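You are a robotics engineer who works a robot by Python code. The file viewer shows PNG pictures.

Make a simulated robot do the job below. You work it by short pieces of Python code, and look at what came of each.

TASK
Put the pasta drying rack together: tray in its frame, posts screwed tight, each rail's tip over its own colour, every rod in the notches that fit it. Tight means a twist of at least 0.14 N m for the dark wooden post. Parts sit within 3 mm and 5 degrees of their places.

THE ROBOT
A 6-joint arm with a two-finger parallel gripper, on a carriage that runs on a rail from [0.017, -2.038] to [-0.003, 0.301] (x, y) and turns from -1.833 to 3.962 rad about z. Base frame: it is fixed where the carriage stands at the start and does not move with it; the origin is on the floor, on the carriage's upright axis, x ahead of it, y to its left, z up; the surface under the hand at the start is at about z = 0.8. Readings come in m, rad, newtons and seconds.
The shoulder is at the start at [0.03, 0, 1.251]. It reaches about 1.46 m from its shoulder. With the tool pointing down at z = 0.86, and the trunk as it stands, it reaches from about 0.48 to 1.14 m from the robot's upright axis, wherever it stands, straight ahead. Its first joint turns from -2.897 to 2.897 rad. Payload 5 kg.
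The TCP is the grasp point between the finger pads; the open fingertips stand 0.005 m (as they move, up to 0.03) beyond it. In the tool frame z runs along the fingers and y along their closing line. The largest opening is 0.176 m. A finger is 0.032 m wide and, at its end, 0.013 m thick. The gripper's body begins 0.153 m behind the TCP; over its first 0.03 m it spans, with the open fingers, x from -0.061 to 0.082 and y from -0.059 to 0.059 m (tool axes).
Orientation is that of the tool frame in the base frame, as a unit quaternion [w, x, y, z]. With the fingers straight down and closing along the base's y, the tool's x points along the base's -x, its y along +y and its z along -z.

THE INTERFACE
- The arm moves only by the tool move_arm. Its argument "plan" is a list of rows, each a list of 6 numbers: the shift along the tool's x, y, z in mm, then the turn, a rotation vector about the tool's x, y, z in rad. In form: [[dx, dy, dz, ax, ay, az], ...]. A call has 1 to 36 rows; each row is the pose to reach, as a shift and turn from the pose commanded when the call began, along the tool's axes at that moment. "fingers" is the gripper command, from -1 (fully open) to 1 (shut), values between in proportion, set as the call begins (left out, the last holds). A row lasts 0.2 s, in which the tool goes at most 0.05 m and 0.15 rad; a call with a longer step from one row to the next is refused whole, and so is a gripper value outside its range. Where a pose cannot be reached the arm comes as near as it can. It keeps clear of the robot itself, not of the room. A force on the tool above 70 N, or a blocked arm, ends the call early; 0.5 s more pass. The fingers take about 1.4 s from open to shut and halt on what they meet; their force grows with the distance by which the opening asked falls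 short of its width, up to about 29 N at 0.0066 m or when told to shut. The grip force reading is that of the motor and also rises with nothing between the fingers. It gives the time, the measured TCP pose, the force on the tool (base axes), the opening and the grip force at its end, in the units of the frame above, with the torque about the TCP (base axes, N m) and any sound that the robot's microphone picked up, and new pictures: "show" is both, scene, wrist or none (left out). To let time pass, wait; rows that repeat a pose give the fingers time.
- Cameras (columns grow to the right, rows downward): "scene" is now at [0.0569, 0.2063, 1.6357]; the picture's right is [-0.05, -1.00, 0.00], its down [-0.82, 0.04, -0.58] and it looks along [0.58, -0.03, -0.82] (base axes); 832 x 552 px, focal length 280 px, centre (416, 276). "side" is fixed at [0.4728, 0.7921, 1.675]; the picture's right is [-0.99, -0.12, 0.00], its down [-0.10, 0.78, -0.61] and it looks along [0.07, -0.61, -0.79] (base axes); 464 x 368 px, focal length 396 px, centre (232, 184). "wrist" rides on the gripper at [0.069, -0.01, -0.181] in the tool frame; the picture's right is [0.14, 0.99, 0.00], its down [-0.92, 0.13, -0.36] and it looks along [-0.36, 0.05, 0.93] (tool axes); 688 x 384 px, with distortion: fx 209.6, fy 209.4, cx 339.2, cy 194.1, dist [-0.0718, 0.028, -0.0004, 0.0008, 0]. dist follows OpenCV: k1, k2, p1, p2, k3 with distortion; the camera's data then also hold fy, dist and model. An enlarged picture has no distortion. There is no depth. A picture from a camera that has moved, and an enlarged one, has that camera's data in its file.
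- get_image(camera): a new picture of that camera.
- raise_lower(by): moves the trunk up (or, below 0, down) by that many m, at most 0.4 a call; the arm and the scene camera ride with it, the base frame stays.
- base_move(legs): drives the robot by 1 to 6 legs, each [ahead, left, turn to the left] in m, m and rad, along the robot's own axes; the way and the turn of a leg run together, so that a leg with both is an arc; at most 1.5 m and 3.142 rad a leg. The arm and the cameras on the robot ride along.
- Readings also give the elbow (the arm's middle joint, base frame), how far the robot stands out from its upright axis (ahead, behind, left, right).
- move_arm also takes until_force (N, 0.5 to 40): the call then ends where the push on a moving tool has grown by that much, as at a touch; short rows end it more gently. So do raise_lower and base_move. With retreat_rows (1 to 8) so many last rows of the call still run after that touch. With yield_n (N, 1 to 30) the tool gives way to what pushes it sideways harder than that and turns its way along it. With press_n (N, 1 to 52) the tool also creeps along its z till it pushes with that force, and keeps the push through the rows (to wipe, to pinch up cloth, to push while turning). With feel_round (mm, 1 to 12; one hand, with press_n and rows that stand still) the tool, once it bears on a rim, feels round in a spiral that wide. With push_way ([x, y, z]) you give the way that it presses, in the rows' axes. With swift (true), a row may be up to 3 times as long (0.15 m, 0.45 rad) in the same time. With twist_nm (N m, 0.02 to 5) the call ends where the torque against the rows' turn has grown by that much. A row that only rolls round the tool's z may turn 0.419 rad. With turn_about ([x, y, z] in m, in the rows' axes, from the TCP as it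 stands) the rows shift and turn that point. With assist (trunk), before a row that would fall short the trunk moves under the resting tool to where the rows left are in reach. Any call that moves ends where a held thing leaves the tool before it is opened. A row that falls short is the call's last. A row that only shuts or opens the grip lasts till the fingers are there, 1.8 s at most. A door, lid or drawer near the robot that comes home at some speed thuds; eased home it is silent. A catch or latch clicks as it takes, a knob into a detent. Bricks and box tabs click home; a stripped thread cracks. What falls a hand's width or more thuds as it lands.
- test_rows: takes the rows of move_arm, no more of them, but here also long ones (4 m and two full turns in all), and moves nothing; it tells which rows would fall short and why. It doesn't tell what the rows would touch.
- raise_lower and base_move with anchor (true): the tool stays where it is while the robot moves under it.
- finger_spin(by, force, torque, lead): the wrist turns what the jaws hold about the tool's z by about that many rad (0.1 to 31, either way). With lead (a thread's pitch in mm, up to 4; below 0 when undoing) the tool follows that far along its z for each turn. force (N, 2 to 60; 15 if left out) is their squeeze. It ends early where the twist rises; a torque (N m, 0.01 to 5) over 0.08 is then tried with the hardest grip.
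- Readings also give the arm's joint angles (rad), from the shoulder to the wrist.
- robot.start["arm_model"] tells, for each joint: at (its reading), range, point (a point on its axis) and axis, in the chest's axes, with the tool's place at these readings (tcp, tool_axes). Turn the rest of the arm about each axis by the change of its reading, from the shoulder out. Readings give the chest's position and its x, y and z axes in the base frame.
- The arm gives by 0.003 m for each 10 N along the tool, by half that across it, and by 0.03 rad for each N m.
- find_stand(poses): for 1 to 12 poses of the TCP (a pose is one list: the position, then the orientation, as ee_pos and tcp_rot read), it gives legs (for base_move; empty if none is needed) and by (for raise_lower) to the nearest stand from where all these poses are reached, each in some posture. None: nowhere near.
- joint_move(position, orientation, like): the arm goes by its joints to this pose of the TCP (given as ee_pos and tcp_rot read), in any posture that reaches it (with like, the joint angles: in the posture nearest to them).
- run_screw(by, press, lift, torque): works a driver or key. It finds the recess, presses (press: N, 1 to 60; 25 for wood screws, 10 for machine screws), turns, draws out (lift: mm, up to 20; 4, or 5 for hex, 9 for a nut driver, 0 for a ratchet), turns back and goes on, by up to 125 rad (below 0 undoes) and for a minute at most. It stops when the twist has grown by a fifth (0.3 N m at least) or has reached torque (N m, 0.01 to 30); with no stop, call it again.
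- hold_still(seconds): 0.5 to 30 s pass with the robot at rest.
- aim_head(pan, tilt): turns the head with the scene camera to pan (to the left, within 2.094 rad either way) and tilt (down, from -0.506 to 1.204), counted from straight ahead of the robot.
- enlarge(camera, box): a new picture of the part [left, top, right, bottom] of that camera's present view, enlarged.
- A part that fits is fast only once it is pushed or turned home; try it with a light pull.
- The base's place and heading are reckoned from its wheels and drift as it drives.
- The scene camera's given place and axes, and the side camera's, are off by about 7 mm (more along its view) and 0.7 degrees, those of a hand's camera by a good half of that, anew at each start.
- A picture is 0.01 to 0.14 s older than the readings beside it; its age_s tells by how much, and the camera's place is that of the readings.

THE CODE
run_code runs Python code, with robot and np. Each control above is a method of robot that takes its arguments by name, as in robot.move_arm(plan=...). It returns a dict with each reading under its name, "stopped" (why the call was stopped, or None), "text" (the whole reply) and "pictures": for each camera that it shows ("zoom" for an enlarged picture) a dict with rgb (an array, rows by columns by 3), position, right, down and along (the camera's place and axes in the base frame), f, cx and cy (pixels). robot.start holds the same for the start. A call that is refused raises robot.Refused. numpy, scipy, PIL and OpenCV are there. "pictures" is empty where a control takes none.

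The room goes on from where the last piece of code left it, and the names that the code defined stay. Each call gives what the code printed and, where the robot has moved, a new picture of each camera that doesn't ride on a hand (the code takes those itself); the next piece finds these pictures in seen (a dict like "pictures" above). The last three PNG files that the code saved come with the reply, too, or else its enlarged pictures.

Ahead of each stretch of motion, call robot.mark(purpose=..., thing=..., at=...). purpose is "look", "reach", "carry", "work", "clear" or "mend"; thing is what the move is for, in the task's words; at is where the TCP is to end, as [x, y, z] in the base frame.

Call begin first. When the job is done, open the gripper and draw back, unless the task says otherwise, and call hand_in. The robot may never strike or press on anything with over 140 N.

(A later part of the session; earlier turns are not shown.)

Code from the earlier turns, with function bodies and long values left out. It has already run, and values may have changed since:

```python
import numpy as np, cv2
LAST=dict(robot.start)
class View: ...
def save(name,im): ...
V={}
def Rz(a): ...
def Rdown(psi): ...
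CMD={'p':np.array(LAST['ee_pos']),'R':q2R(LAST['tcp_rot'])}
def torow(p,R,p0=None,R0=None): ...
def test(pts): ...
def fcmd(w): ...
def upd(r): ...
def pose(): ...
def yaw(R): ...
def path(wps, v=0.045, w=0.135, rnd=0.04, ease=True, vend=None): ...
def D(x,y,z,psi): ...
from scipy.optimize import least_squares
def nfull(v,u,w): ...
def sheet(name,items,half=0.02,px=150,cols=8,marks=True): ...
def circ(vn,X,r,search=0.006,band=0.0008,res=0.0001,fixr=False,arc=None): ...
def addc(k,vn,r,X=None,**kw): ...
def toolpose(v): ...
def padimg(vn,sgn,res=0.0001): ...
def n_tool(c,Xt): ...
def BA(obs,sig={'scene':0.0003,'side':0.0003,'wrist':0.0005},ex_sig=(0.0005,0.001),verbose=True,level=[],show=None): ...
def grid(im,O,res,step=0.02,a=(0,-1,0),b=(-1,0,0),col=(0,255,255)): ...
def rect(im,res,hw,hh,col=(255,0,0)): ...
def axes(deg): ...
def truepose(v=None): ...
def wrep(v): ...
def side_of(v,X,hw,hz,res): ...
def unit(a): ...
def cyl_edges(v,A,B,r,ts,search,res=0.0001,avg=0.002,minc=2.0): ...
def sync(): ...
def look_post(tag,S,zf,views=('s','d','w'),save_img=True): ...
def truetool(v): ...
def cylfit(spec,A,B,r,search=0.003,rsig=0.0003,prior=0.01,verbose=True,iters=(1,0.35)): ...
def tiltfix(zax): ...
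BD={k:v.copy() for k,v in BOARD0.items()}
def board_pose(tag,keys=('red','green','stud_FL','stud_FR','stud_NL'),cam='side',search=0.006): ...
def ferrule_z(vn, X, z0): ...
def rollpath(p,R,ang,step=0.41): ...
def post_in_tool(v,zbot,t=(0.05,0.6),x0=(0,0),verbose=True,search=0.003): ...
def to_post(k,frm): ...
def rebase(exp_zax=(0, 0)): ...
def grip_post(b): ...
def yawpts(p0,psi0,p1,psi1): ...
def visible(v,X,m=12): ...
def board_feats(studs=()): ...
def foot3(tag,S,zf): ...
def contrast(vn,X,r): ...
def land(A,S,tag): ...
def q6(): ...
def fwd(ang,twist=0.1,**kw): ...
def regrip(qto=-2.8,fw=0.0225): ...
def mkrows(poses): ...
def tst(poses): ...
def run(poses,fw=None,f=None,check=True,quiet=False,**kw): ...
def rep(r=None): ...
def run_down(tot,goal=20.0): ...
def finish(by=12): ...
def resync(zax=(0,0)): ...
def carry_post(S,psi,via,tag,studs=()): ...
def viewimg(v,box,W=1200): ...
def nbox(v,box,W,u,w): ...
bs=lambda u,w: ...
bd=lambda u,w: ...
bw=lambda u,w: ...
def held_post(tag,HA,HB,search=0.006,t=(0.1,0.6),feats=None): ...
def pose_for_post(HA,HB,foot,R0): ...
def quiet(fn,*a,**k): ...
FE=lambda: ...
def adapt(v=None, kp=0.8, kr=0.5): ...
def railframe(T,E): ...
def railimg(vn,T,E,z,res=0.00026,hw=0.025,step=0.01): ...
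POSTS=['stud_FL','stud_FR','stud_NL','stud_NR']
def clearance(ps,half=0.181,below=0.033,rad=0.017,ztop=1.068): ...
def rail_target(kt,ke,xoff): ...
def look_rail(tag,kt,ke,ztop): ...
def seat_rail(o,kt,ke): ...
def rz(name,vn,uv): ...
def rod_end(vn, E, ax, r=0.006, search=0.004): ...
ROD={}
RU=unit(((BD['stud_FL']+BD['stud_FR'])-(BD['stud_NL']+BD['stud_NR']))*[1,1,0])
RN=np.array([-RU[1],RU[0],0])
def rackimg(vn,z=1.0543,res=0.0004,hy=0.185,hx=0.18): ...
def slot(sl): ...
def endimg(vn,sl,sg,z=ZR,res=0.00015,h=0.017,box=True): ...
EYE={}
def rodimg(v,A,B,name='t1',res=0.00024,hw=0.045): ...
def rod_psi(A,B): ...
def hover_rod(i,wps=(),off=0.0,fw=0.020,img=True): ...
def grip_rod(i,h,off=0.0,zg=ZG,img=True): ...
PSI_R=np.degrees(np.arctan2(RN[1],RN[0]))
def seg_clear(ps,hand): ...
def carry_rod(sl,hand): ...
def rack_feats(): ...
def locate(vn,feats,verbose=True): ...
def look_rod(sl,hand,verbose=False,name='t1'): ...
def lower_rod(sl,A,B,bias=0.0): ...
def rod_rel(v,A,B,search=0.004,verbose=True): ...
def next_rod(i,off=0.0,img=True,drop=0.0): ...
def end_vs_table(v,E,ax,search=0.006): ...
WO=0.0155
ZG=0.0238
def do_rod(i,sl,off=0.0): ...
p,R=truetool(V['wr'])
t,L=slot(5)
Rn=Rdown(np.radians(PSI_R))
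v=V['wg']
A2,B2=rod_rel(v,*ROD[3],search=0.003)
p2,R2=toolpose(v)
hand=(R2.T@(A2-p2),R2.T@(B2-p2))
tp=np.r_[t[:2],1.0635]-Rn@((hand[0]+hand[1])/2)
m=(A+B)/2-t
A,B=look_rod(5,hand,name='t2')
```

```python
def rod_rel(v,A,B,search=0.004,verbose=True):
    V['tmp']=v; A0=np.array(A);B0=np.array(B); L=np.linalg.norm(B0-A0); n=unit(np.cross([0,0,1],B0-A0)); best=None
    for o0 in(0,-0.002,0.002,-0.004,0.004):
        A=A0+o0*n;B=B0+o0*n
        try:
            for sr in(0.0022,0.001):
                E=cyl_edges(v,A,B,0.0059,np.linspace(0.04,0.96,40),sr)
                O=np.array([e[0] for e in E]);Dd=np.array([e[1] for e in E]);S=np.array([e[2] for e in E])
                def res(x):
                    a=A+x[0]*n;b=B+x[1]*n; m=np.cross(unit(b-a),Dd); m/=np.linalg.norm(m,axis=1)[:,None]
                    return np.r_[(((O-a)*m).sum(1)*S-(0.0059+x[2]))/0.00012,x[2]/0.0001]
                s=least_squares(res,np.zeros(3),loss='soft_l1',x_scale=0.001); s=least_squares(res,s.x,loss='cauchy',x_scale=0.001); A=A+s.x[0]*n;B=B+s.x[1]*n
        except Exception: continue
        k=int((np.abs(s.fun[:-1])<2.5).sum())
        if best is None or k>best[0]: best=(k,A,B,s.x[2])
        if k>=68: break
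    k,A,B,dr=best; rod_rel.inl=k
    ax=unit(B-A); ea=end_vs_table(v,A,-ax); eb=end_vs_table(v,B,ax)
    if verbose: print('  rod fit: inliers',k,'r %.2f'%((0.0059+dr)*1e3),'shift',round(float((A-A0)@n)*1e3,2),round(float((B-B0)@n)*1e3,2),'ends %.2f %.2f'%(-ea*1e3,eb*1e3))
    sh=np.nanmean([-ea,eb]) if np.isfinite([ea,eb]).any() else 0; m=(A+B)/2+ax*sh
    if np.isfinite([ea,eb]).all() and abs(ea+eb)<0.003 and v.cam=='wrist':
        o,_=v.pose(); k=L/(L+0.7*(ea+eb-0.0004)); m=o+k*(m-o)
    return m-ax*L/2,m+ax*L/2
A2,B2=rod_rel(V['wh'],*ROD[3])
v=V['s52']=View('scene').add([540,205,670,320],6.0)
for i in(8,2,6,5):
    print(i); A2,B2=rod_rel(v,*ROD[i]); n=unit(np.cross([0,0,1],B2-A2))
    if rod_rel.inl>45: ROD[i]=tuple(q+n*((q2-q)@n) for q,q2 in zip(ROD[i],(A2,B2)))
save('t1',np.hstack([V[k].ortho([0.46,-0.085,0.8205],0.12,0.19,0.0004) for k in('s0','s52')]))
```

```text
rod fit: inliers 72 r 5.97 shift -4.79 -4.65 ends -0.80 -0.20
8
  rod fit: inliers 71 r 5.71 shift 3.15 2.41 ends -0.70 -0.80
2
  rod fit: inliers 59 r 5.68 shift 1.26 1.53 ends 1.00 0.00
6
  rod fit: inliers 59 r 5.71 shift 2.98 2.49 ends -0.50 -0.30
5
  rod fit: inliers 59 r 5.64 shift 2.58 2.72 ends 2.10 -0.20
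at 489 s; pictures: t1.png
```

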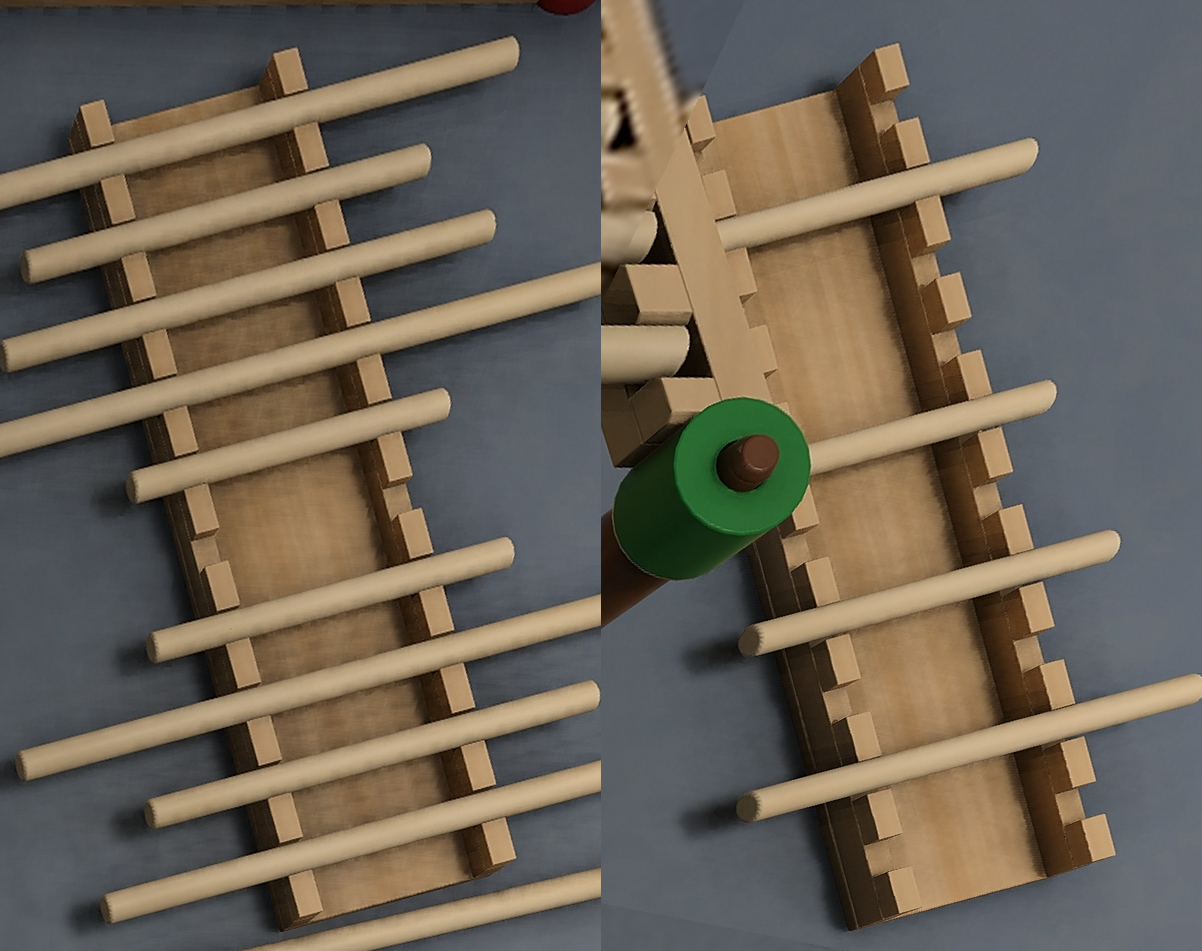

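```python
def refresh(i):
    A,B=ROD[i]; v=View('scene').cover([A,B],m=6); A2,B2=rod_rel(v,A,B); n=unit(np.cross([0,0,1],B2-A2))
    if rod_rel.inl>45: ROD[i]=tuple(q+n*((q2-q)@n) for q,q2 in zip(ROD[i],(A2,B2)))
def do_rod(i,sl,off=0.0):
    refresh(i)
    h=next_rod(i,off,img=False); assert np.linalg.norm(h[0])<0.005 and abs(h[1])<0.7 and rod_rel.inl>=60,h
    hand=grip_rod(i,h,off,zg=ZG,img=False); assert 0.0105<LAST['gripper_width']<0.013
    assert abs(np.linalg.norm(hand[1]-hand[0])-slot(sl)[1])<0.002
    globals()['hand']=hand
    carry_rod(sl,hand); assert 0.0105<LAST['gripper_width']<0.013
    A,B=look_rod(sl,hand,name='t1'); m=(A+B)/2-slot(sl)[0]; globals().update(A=A,B=B); assert np.linalg.norm(m[:2])<0.004 and abs(A[2]-B[2])<0.003
    st=lower_rod(sl,A,B,bias=0.0002); A,B=look_rod(sl,hand,name='t2'); return hand,A,B,st
adapt(V['wr'],0.7,0.4)
hand,A,B,st=do_rod(8,4)
```

```text
rod fit: inliers 75 r 5.73 shift -0.1 -0.01 ends -0.70 -0.80
t 489.6 p [0.4856 0.3331 1.0734] yaw 90.00 zax [ 0. -0.] err [-0.2  0.2 -1.2] F [-0.6, -0.6, 0.0] T [0.01, -0.02, 0.01] w 0.0157 0.0 q6 -1.47
   > mean force: [0.1, -0.11, 0.02]
t 493.8 p [ 0.3524 -0.1127  0.8633] yaw 104.86 zax [ 0.0016 -0.0012] err [1.3 0.2 0.9] F [0.1, -0.3, -0.6] T [-0.05, 0.02, 0.02] w 0.0157 0.1 q6 -2.714
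  rod fit: inliers 77 r 6.01 shift -0.21 -0.03 ends -0.80 0.30
  to correct mm [-1.94  0.71 -0.  ] deg 0.17 | cam tcp err [ 1.8 -0.6  2.1] [ 0.0007 -0.0012]
t 495.0 p [ 0.3495 -0.114   0.8424] yaw 105.44 zax [ 0.0004 -0.0028] err [-1.6 -1.1 -1.8] F [0.0, 0.3, 0.2] T [0.01, -0.05, 0.01] w 0.0157 0.1 q6 -2.724
t 495.5 p [ 0.3494 -0.1139  0.8425] yaw 105.44 zax [ 0.0004 -0.0028] err [-1.7 -1.  -1.7] F [-0.3, -0.5, -0.2] T [0.0, 0.03, -0.01] w 0.0115 28.7 q6 -2.726
   > mean force: [-0.05, -0.09, 0.01]
  rod fit: inliers 57 r 5.90 shift -2.01 -1.03 ends 1.10 1.00
  rod in tool [-91.8   0.   23.3] [91.4  0.1 24.1] middle [-0.2   0.06 23.71]
rows 18 clear 0.033
t 499.5 p [0.5114 0.3321 1.0863] yaw 90.16 zax [-0.0042  0.0014] err [-2.6  0.4 -2.9] F [-0.3, 0.2, -1.0] T [0.02, -0.01, 0.01] w 0.0115 28.8 q6 -1.484
  located 5 [ 1.1  1.1  0.   1.1  1.4 -2.2] res 2.4 tcp [0.5125 0.3323 1.0886] yaw 90.16 [-0.0044  0.0028]
  by hand: ends [-2.2 92.3 15.2] [ -1.  -91.   13.9] middle [-1.6   0.64 14.56]
  by fit : ends [-2.7 92.3 14.8] [ -0.9 -91.   13.7] middle [-1.79  0.64 14.23]
t 501.1 p [0.5123 0.3325 1.0741] yaw 89.68 zax [-0.0028  0.    ] err [-3.7  1.5 -0.7] F [0.0, -0.3, 0.2] T [-0.03, -0.04, 0.05] w 0.0115 28.0 q6 -1.471
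  located 4 [ 0.9 -0.3  1.1  0.4  1.4  0.5] res 2.1 tcp [0.5137 0.3322 1.0741] yaw 89.60 [-0.002   0.0011]
  by hand: ends [-0.1 92.2  0.6] [ -0.7 -91.1  -0.4] middle [-0.37  0.58  0.13]
  by fit : ends [-0.2 92.2 -0.2] [ -1.5 -91.1   0.1] middle [-0.83  0.59 -0.07]
at 501 s; pictures: scene, side, t1.png, t2.png
```

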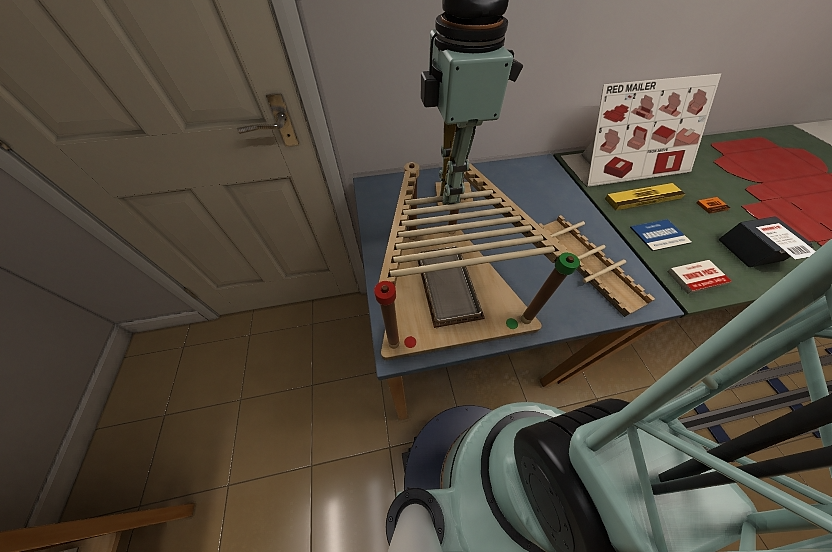

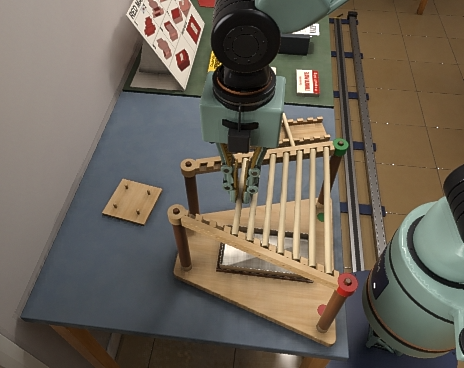

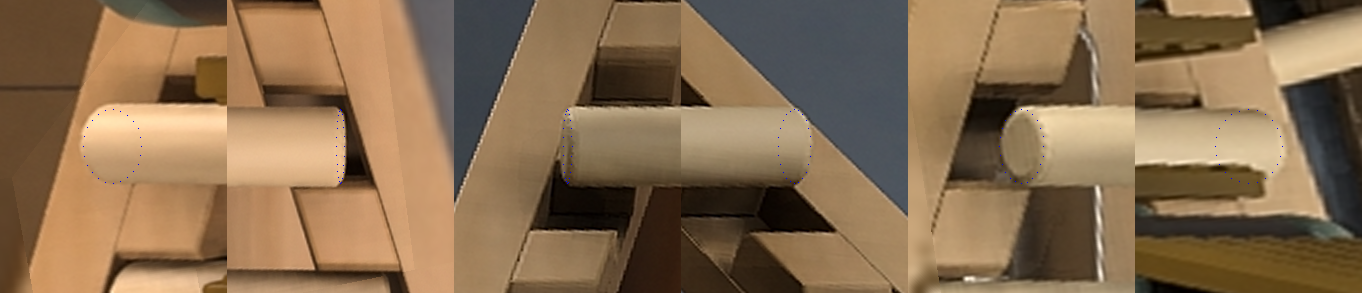

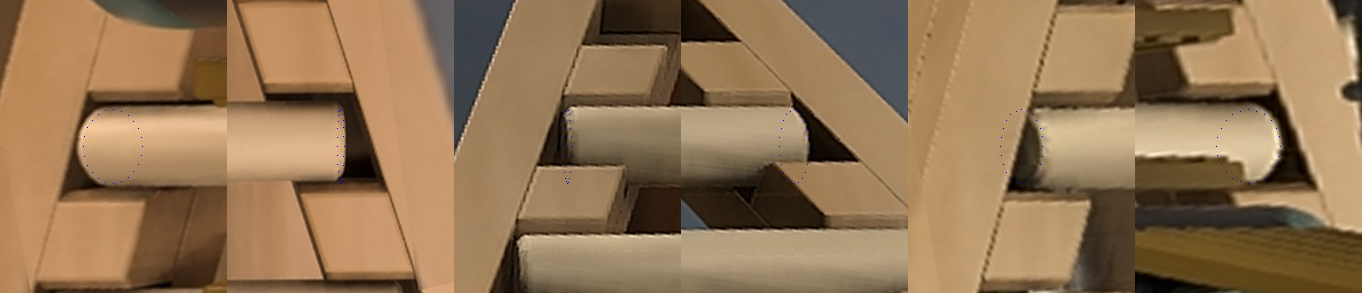

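```python
def check_rack(update=False):
    vs={'a':View('scene'),'b':View('side')}; V['ra'],V['rb']=vs['a'],vs['b']
    for k in('red','green'):
        V['ra'].cover([BD[k]]); Y,rr,e=circ('ra',BD[k],0.014,search=0.003); print(k,((Y-BD[k])[:2]*1000).round(2),round(e*1e3,2))
    for k in POSTS:
        out=[]
        for vn in('ra','rb'):
            V[vn].cover([EYE[k]]); Y,rr,e=circ(vn,EYE[k],0.017,search=0.002,band=0.0006); out.append((((Y-EYE[k])[:2]*1000).round(2).tolist(),round(rr*1e3,2),round(e*1e3,2)))
        print(k,out)
check_rack()
```

```text
red [-0.33  0.03] 0.05
green [-0.39  0.2 ] 0.06
stud_FL [([-1.48, 0.06], np.float64(16.99), np.float64(0.1)), ([-0.86, -0.15], np.float64(17.03), np.float64(0.08))]
stud_FR [([-0.7, 0.16], np.float64(16.89), np.float64(0.25)), ([-0.37, -0.25], np.float64(16.82), np.float64(0.1))]
stud_NL [([-1.37, 0.08], np.float64(16.71), np.float64(0.08)), ([-0.66, -0.0], np.float64(16.57), np.float64(0.05))]
stud_NR [([-0.8, 0.36], np.float64(16.84), np.float64(0.06)), ([-0.34, -0.39], np.float64(16.72), np.float64(0.1))]
at 501 s; pictures: 1562_zoom.png, 1563_zoom.png, 1564_zoom.png
```

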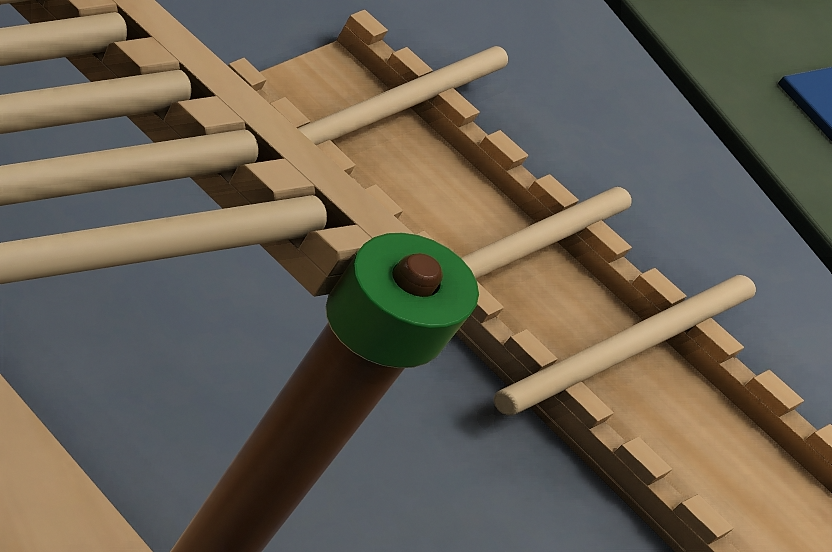

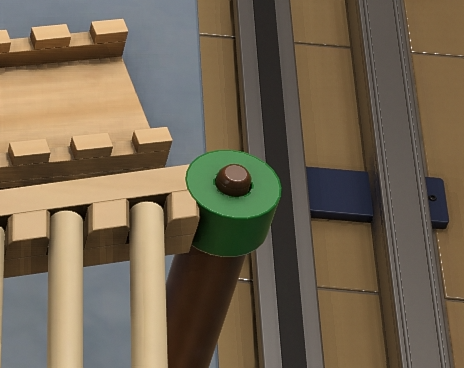

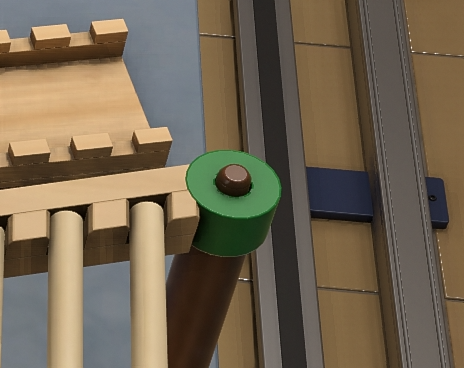

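```python
adapt(V['wr'],0.7,0.4)
hand,A,B,st=do_rod(2,3); print(st)
```

```text
rod fit: inliers 55 r 5.64 shift -0.97 -0.79 ends -1.40 -0.20
t 501.9 p [0.5122 0.3325 1.0741] yaw 89.68 zax [-0.0028  0.    ] err [-2.2  0.6 -0.2] F [-0.2, -0.4, 0.1] T [0.03, -0.03, -0.03] w 0.0158 0.0 q6 -1.471
   > mean force: [0.22, 0.07, -0.15]
t 505.6 p [ 0.5646 -0.056   0.8626] yaw 105.69 zax [-0.0004  0.0028] err [-0.6 -1.2 -0.1] F [1.2, -0.7, 0.5] T [-0.04, -0.02, 0.01] w 0.0158 0.0 q6 -2.41
  rod fit: inliers 69 r 5.98 shift 0.8 -0.23 ends -0.80 0.20
  to correct mm [ 0.61  0.2  -0.  ] deg -0.47 | cam tcp err [-0.3 -0.1  0.7] [-0.0015  0.0016]
t 506.7 p [ 0.5665 -0.0558  0.8426] yaw 105.11 zax [-0.0016  0.0012] err [ 1.3 -1.  -1.9] F [-0.4, 0.4, -0.2] T [-0.01, 0.04, -0.04] w 0.0158 0.2 q6 -2.402
t 507.5 p [ 0.5664 -0.0558  0.8427] yaw 105.11 zax [-0.0016  0.0012] err [ 1.2 -1.  -1.8] F [0.2, 0.2, -0.1] T [0.02, 0.04, 0.01] w 0.0118 28.1 q6 -2.402
   > mean force: [0.11, 0.06, -0.04]
  rod fit: inliers 62 r 5.88 shift 0.44 -0.2 ends -1.40 -0.40
  rod in tool [-82.7   0.2  23.9] [81.9 -0.1 23.8] middle [-0.41  0.07 23.83]
rows 16 clear 0.034
t 511.2 p [0.5438 0.3304 1.0877] yaw 89.60 zax [-0.0014 -0.0042] err [ 1.8 -1.  -1.6] F [-0.3, -0.2, -0.2] T [0.05, -0.07, 0.02] w 0.0118 28.7 q6 -1.47
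  located 5 [ 1.8 -0.6 -0.2 -0.3  1.8  1.8] res 2.1 tcp [0.5446 0.3319 1.0889] yaw 89.52 [-0.004  -0.0035]
  by hand: ends [ 2.6 82.8 14.5] [  2.3 -81.8  15.2] middle [ 2.45  0.52 14.81]
  by fit : ends [ 2.2 82.8 13.7] [  2.2 -81.8  14. ] middle [ 2.23  0.51 13.87]
t 512.7 p [0.5421 0.3313 1.0738] yaw 89.60 zax [-0.0028 -0.0028] err [ 2.1  0.4 -1.5] F [0.4, 0.5, 0.4] T [0.07, 0.0, 0.01] w 0.0118 28.6 q6 -1.471
  located 5 [-0.2 -0.2  0.6 -0.7  1.1 -0.6] res 0.9 tcp [0.543  0.3316 1.0745] yaw 89.58 [-0.005  -0.0038]
  by hand: ends [ 1.  82.5 -0. ] [  0.8 -82.1   0.7] middle [0.91 0.19 0.32]
  by fit : ends [ 0.8 82.5 -0.8] [  0.9 -82.1  -0.4] middle [ 0.85  0.19 -0.61]
None
at 513 s; pictures: scene, side, t1.png, t2.png
```

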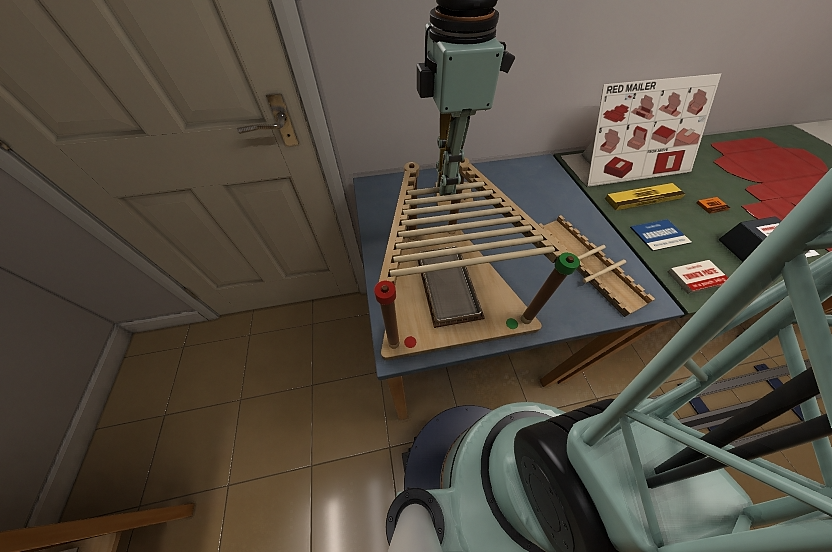

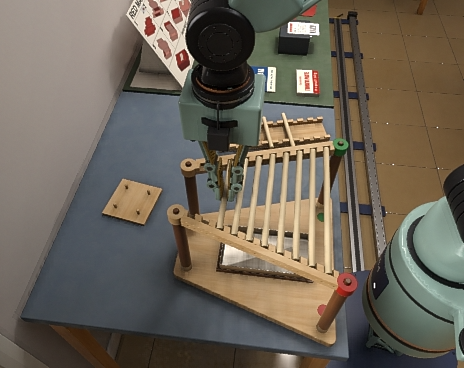

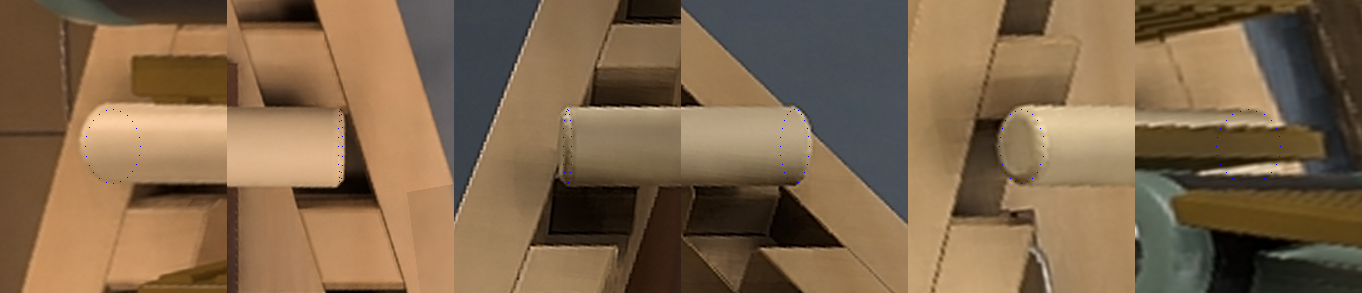

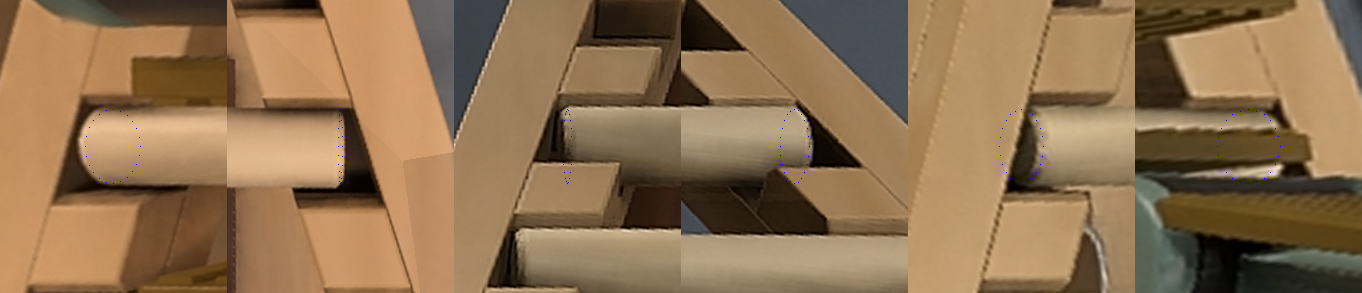

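```python
adapt(V['wr'],0.7,0.4)
hand,A,B,st=do_rod(6,2); print(st)
```

```text
rod fit: inliers 66 r 5.65 shift -2.6 -1.99 ends -0.90 -0.60
t 513.5 p [0.5421 0.3312 1.0737] yaw 89.60 zax [-0.0014 -0.0042] err [-0.  -0.2 -1. ] F [0.6, -0.9, -0.7] T [-0.03, -0.02, -0.01] w 0.0158 0.0 q6 -1.47
   > mean force: [-0.01, -0.02, 0.2]
t 517.5 p [ 0.4082 -0.0954  0.8616] yaw 104.79 zax [-0.0012 -0.0016] err [-2.4  1.1 -0.9] F [-0.2, -0.5, 0.6] T [-0.02, -0.05, 0.0] w 0.0158 0.1 q6 -2.609
  rod fit: inliers 72 r 5.94 shift 0.36 -0.21 ends -0.80 0.20
  to correct mm [ 2.21 -0.49 -0.  ] deg 0.36 | cam tcp err [-2.1  0.7  0.1] [-0.001  -0.0023]
t 518.6 p [ 0.4098 -0.0971  0.8427] yaw 105.28 zax [-0.0024 -0.0032] err [-0.8 -0.6 -1.6] F [-0.2, 0.8, 0.0] T [-0.03, -0.02, 0.0] w 0.0158 0.0 q6 -2.615
t 519.3 p [ 0.4099 -0.0972  0.8426] yaw 105.28 zax [-0.0024 -0.0032] err [-0.7 -0.7 -1.7] F [-0.1, -0.4, -0.4] T [-0.05, 0.01, 0.01] w 0.0116 29.0 q6 -2.615
   > mean force: [0.08, -0.29, 0.15]
  rod fit: inliers 57 r 5.90 shift -1.09 -0.42 ends 1.30 1.90
  rod in tool [-73.5   0.3  22.9] [73.3 -0.1 23.2] middle [-0.06  0.1  23.07]
rows 17 clear 0.034
t 523.2 p [0.5708 0.3322 1.0872] yaw 89.68 zax [ 0.0014 -0.0014] err [ 0.8  0.6 -1.4] F [-0.2, 0.7, 0.1] T [0.02, -0.01, 0.01] w 0.0116 28.7 q6 -1.484
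  located 4 [ 0.4  0.1 -0.5  0.7  0.9  2. ] res 0.7 tcp [0.5709 0.3317 1.0884] yaw 89.79 [0.0005 0.0006]
  by hand: ends [ 0.7 73.5 15.2] [  1.2 -73.2  14.8] middle [ 0.92  0.15 15.03]
  by fit : ends [ 0.6 73.5 14.1] [  1.1 -73.2  13.7] middle [ 0.84  0.15 13.9 ]
t 524.8 p [0.5698 0.3318 1.073 ] yaw 89.68 zax [ 0.0014 -0.0042] err [ 0.4  0.4 -1.5] F [-0.5, -0.4, -0.3] T [0.02, 0.05, -0.06] w 0.0116 29.3 q6 -1.482
  located 2 [ 2.2  0.4 -0.2  0.3 -0.7 -1.1] res 1.5 tcp [0.5708 0.3319 1.0746] yaw 89.68 [ 0.0015 -0.0007]
  by hand: ends [ 0.6 73.7  1.3] [  0.9 -73.1   1.1] middle [0.75 0.32 1.22]
  by fit : ends [ 0.3 73.7 -0.1] [  0.6 -73.1  -0.1] middle [ 0.46  0.32 -0.08]
None
at 525 s; pictures: scene, side, t1.png, t2.png
```

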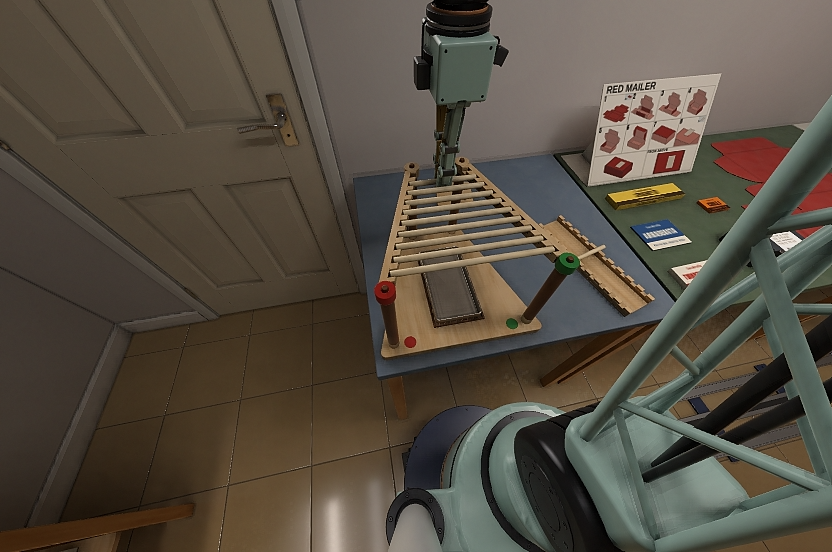

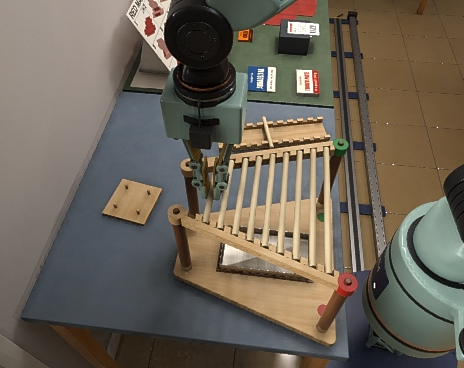

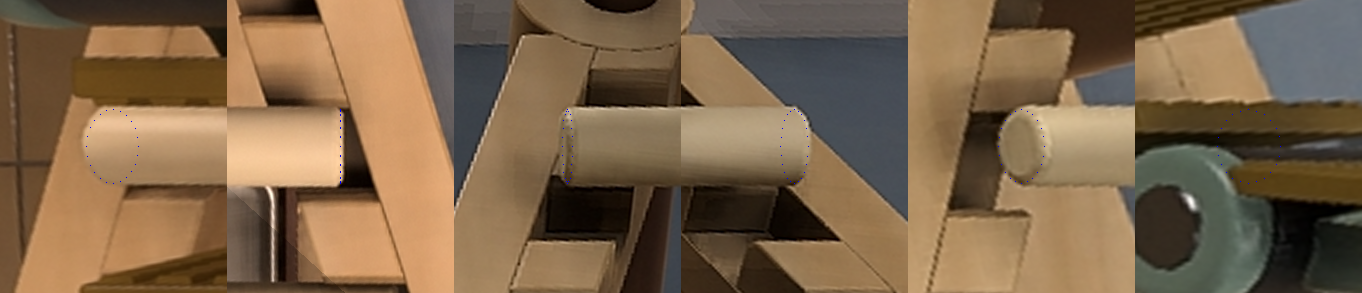

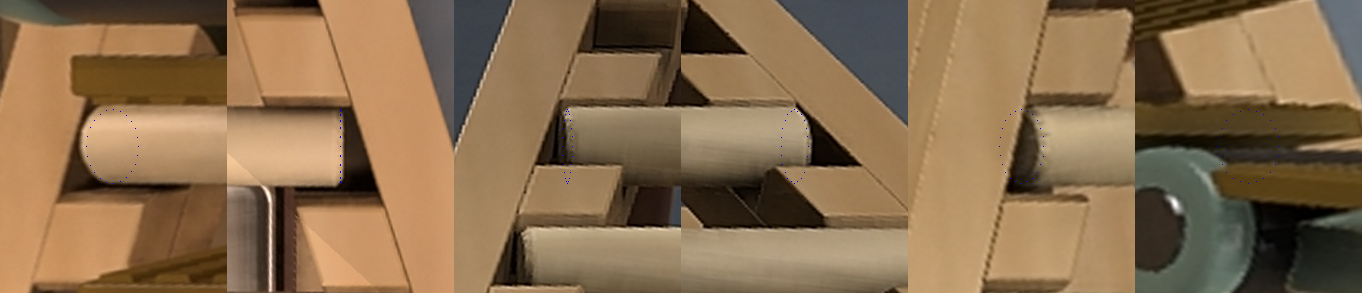

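```python
adapt(V['wr'],0.7,0.4)
hand,A,B,st=do_rod(5,1); print(st)
```

```text
rod fit: inliers 60 r 5.64 shift -2.36 -2.24 ends 2.50 -0.30
t 525.6 p [0.5698 0.3318 1.0731] yaw 89.68 zax [ 0.0014 -0.0042] err [-0.5  0.  -1.5] F [0.6, 0.0, 0.0] T [-0.02, -0.02, -0.04] w 0.0157 0.1 q6 -1.482
   > mean force: [0.03, -0.04, -0.04]
t 529.5 p [ 0.4718 -0.0806  0.8624] yaw 105.44 zax [ 0.0004 -0.0028] err [-0.5 -0.8 -0.1] F [0.0, -0.4, -0.7] T [0.0, -0.02, -0.01] w 0.0157 0.1 q6 -2.527
  rod fit: inliers 77 r 5.98 shift 0.24 -0.14 ends -0.90 0.10
  to correct mm [ 0.79  0.65 -0.  ] deg -0.37 | cam tcp err [-0.8 -0.4  0.4] [ 0.0007 -0.001 ]
t 530.5 p [ 0.4717 -0.0805  0.8429] yaw 104.95 zax [-0.0012 -0.0016] err [-0.6 -0.7 -1.4] F [0.1, 0.4, -0.7] T [0.03, 0.05, -0.02] w 0.0157 0.1 q6 -2.517
t 531.1 p [ 0.4716 -0.0805  0.8432] yaw 104.95 zax [ 0.0016 -0.0012] err [-0.7 -0.7 -1.1] F [-0.4, 0.7, 0.5] T [0.0, -0.02, 0.01] w 0.0115 29.0 q6 -2.517
   > mean force: [-0.17, -0.12, 0.42]
  rod fit: inliers 61 r 5.77 shift -0.27 -0.74 ends -0.00 1.10
  rod in tool [-64.    0.3  23.2] [64.7  0.1 23.3] middle [ 0.35  0.22 23.24]
rows 17 clear 0.034
t 535.0 p [0.6014 0.3319 1.0886] yaw 89.35 zax [0.0043 0.0042] err [ 3.2  0.  -0.1] F [-0.4, 0.0, 0.4] T [-0.02, -0.03, 0.02] w 0.0115 28.6 q6 -1.489
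  located 2 [0.4 0.9 0.4 0.4 0.4 0.7] res 0.4 tcp [0.6013 0.3311 1.0905] yaw 89.35 [0.0026 0.0042]
  by hand: ends [ 3.6 63.7 17.2] [  2.9 -65.1  16.6] middle [ 3.23 -0.68 16.93]
  by fit : ends [ 3.6 63.7 15.8] [  3.  -65.1  14.7] middle [ 3.29 -0.67 15.21]
t 537.0 p [0.5984 0.3307 1.073 ] yaw 89.43 zax [0.0028 0.0028] err [0. 0. 0.] F [-0.1, 0.5, 0.1] T [-0.02, 0.0, 0.02] w 0.0115 28.7 q6 -1.487
   > stopped in row 6: the force on the tool changed by as much as was asked; the commanded pose now lies on the row's line, as far along as the tool got
  located 1 [ 0.1  0.7  0.2  0.9  0.1 -0.6] res 0.3 tcp [0.5976 0.3326 1.0734] yaw 89.46 [0.0021 0.0022]
  by hand: ends [-0.3 65.2 -0. ] [ -0.7 -63.6  -0.4] middle [-0.51  0.81 -0.18]
  by fit : ends [-0.4 65.2  0.6] [ -0.4 -63.6  -0.5] middle [-0.37  0.81  0.05]
stopped in row 6: the force on the tool changed by as much as was asked; the commanded pose now lies on the row's line, as far along as the tool got
at 537 s; pictures: scene, side, t1.png, t2.png
```

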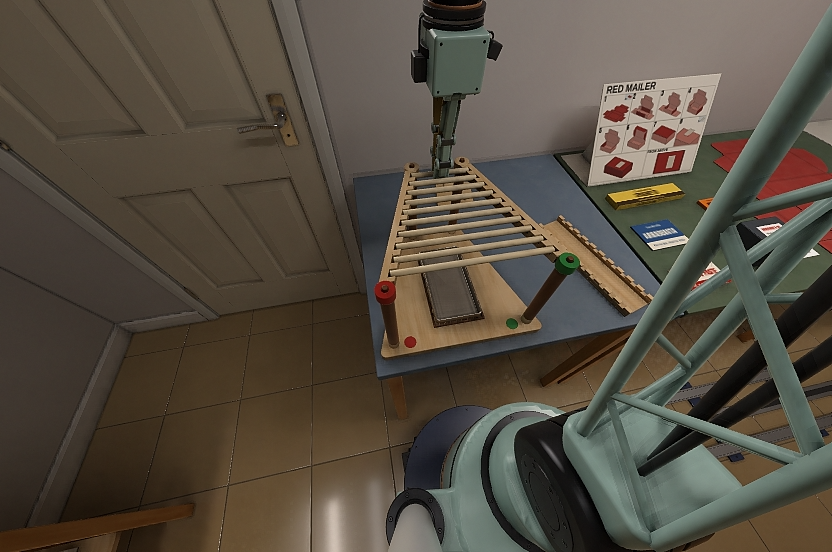

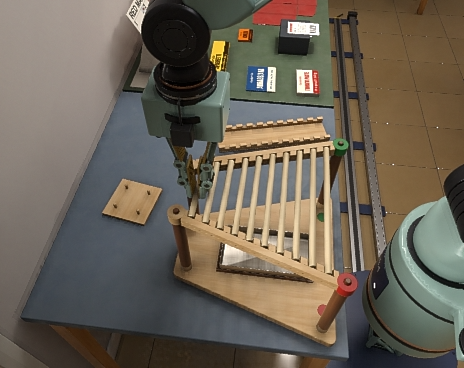

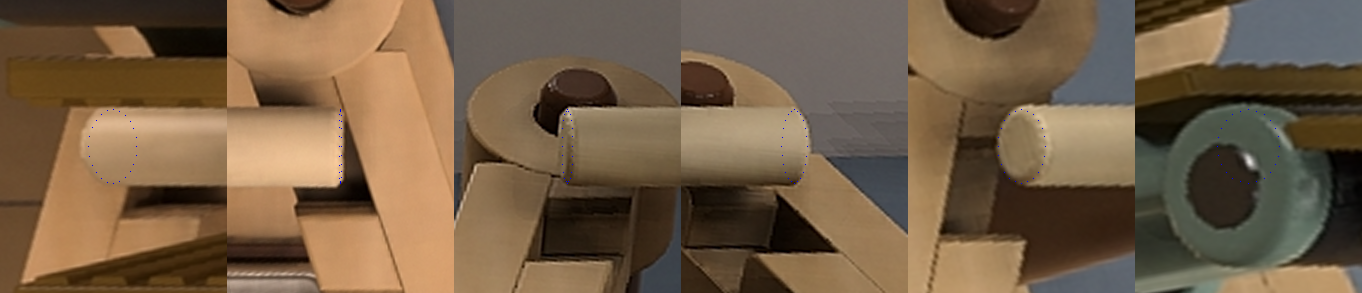

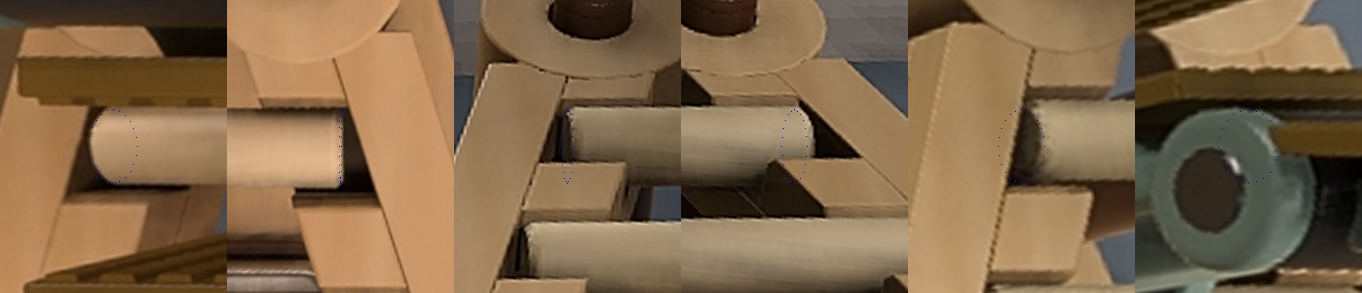

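```python
p=CMD['p'].copy(); Rc=CMD['R'].copy()
robot.mark(purpose='clear',thing='rod',at=[0.56,0.20,1.25])
run([(p,Rc)],fw=WO)
assert LAST['gripper_width']>0.0145
run(path([(np.array([p[0],p[1],1.135]),Rc)]))
run(path([(np.array([p[0]-0.005,p[1]-0.02,1.19]),Rc),(np.array([0.56,0.20,1.25]),Rc)]),f=-1)
print(LAST['gripper_width'])
```

```text
t 537.7 p [0.5984 0.3307 1.0729] yaw 89.43 zax [0.0028 0.0028] err [ 3.3 -1.9 -0.1] F [-0.8, -0.5, 1.1] T [-0.01, -0.02, 0.03] w 0.0155 0.0 q6 -1.487
   > mean force: [0.03, 0.02, 0.13]
t 539.0 p [0.5973 0.3324 1.1351] yaw 89.43 zax [0.0057 0.0028] err [ 2.2 -0.2  0.1] F [-0.4, -0.5, 0.6] T [0.0, 0.17, 0.0] w 0.0155 0.1 q6 -1.485
t 540.8 p [0.5616 0.1998 1.2502] yaw 89.68 zax [0.0029 0.0085] err [ 1.6 -0.2  0.2] F [-0.8, -0.7, -0.3] T [0.03, -0.04, 0.0] w 0.1759 0.0 q6 -1.733
0.1759
at 541 s; pictures: scene, side
```

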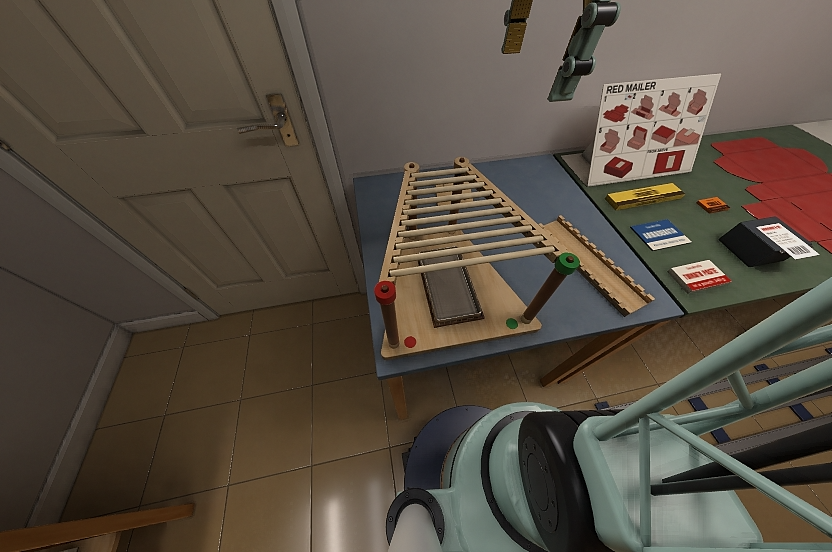

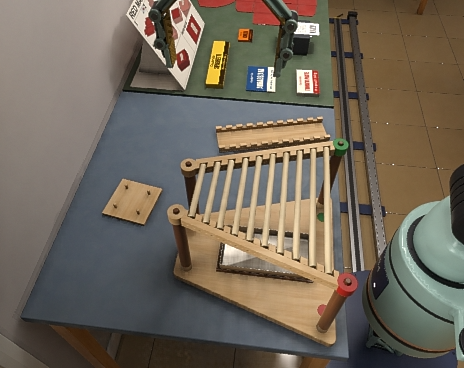

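```python
check_rack()
for sl in range(1,11):
    t,L=slot(sl); t=np.r_[t[:2],1.0503]; A0,B0=t+RN*L/2,t-RN*L/2
    V['sr']=View('scene').cover([A0,B0],m=6); V['dr']=View('side').cover([A0,B0],4.0,m=6)
    A,B,_=cylfit({k:(0.12,0.88,30) for k in('sr','dr')},A0,B0,0.0059,search=0.0025,prior=0.003,verbose=False)
    f=lambda X:np.array([(X-t)@RU,X[2]-1.0503])*1000
    print(sl,round(L*1000),f(A).round(1),f(B).round(1))
from PIL import Image
for nm,cam,box in(('f1','scene',[360,140,600,370]),('f2','side',[155,125,370,355])):
    z=robot.enlarge(camera=cam,box=box)['pictures']['zoom']['rgb']; Image.fromarray(z).save(nm+'.png')
w=robot.get_image(camera='wrist')['pictures']['wrist']['rgb']; Image.fromarray(w).resize((1376,768),Image.LANCZOS).save('f3.png')
```

```text
red [-0.35  0.01] 0.05
green [-0.41  0.13] 0.05
stud_FL [([-0.95, 0.08], np.float64(16.98), np.float64(0.11)), ([-0.53, -0.11], np.float64(17.01), np.float64(0.07))]
stud_FR [([-0.87, -0.2], np.float64(16.71), np.float64(0.1)), ([-0.42, -0.29], np.float64(16.88), np.float64(0.1))]
stud_NL [([-1.07, 0.04], np.float64(16.72), np.float64(0.08)), ([-0.37, 0.05], np.float64(16.55), np.float64(0.07))]
stud_NR [([-0.97, 0.35], np.float64(16.89), np.float64(0.07)), ([-0.46, -0.34], np.float64(16.72), np.float64(0.1))]
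1 129 [ 0.7 -0.7] [ 0.5 -0.9]
2 147 [-0.3 -0.9] [-1.3 -0.5]
3 165 [ 0.6 -0.8] [-0.2 -0.4]
4 183 [-0.7 -0.9] [-1.6 -0.5]
5 201 [ 0.  -0.6] [-0.6 -0.4]
6 219 [-0.3 -0.6] [-0.5 -0.8]
7 237 [-0.3 -0.6] [-0.3 -0.7]
8 255 [ 0.  -0.5] [-0.2 -0.8]
9 273 [-0.6 -0.7] [-0.8 -0.5]
10 291 [-0.1 -0.5] [-0.2 -0.8]
at 541 s; pictures: f1.png, f2.png, f3.png
```

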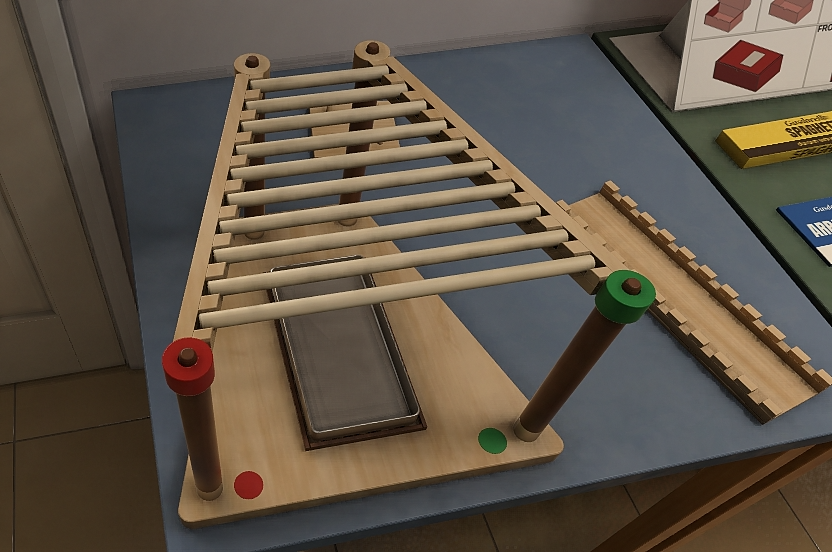

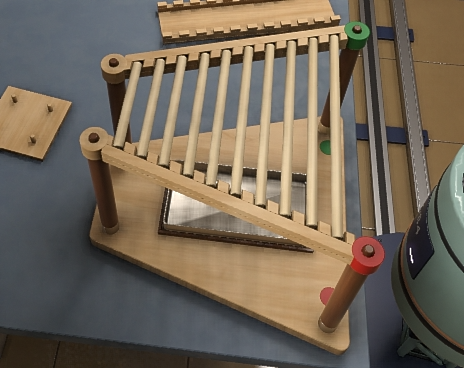

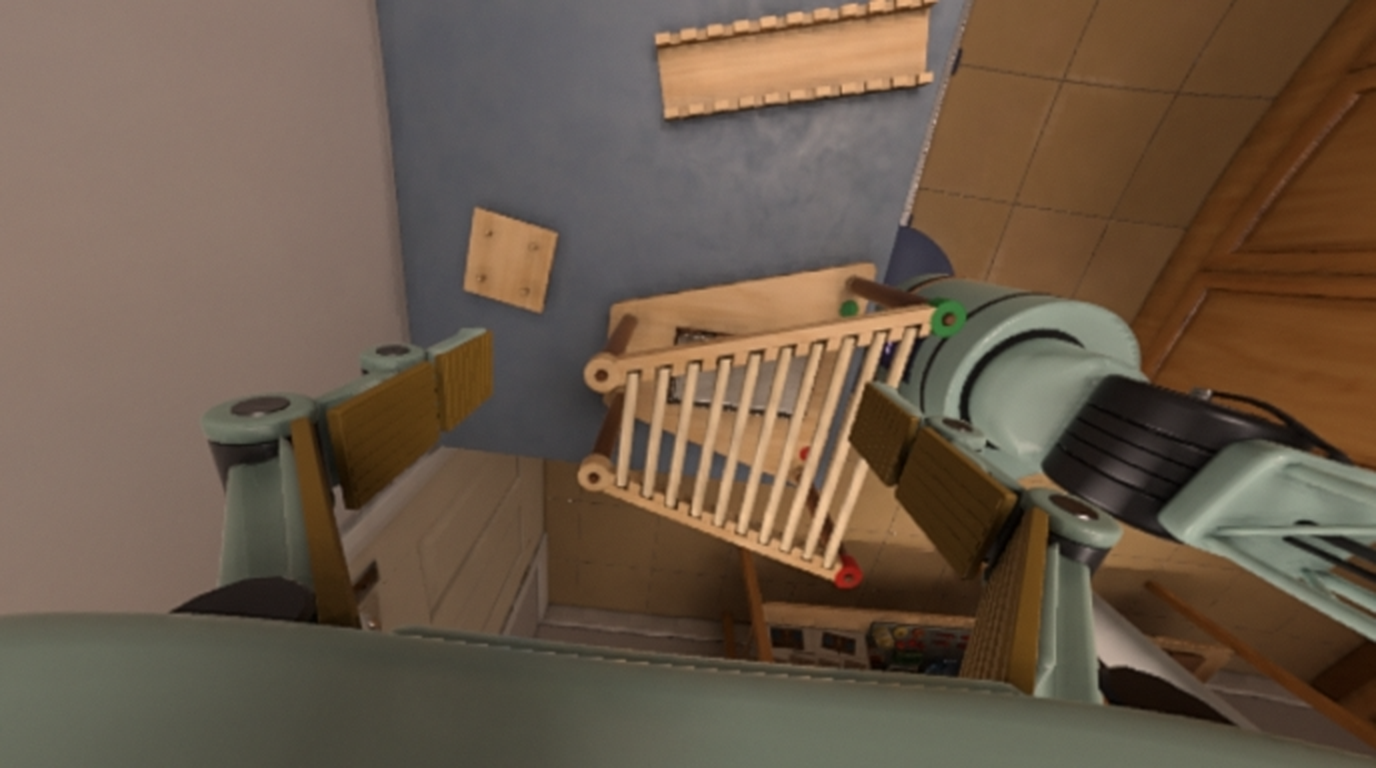

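```python
ims=[]
for cam,box in(('scene',[378,322,430,360]),('scene',[498,300,550,338]),('scene',[400,215,478,272]),('scene',[415,280,495,338])):
    ims.append(robot.enlarge(camera=cam,box=box)['pictures']['zoom']['rgb'])
ims=[np.array(Image.fromarray(a).resize((700,464))) for a in ims]
Image.fromarray(np.vstack([np.hstack(ims[:2]),np.hstack(ims[2:])])).save('f1.png')
ims=[]
for cam,box in(('side',[160,245,210,285]),('side',[300,305,350,345]),('side',[205,220,320,295]),('side',[300,190,350,230])):
    ims.append(robot.enlarge(camera=cam,box=box)['pictures']['zoom']['rgb'])
ims=[np.array(Image.fromarray(a).resize((600,476))) for a in ims]
Image.fromarray(np.vstack([np.hstack(ims[:2]),np.hstack(ims[2:])])).save('f2.png')
s0=robot.start['pictures'].get('side'); s1=robot.get_image(camera='side')['pictures']['side']
if s0 is not None:
    Image.fromarray(np.hstack([s0['rgb'],s1['rgb']])).resize((464*3,552),Image.LANCZOS).save('f3.png')
```

```text
at 541 s; pictures: f1.png, f2.png, f3.png
```

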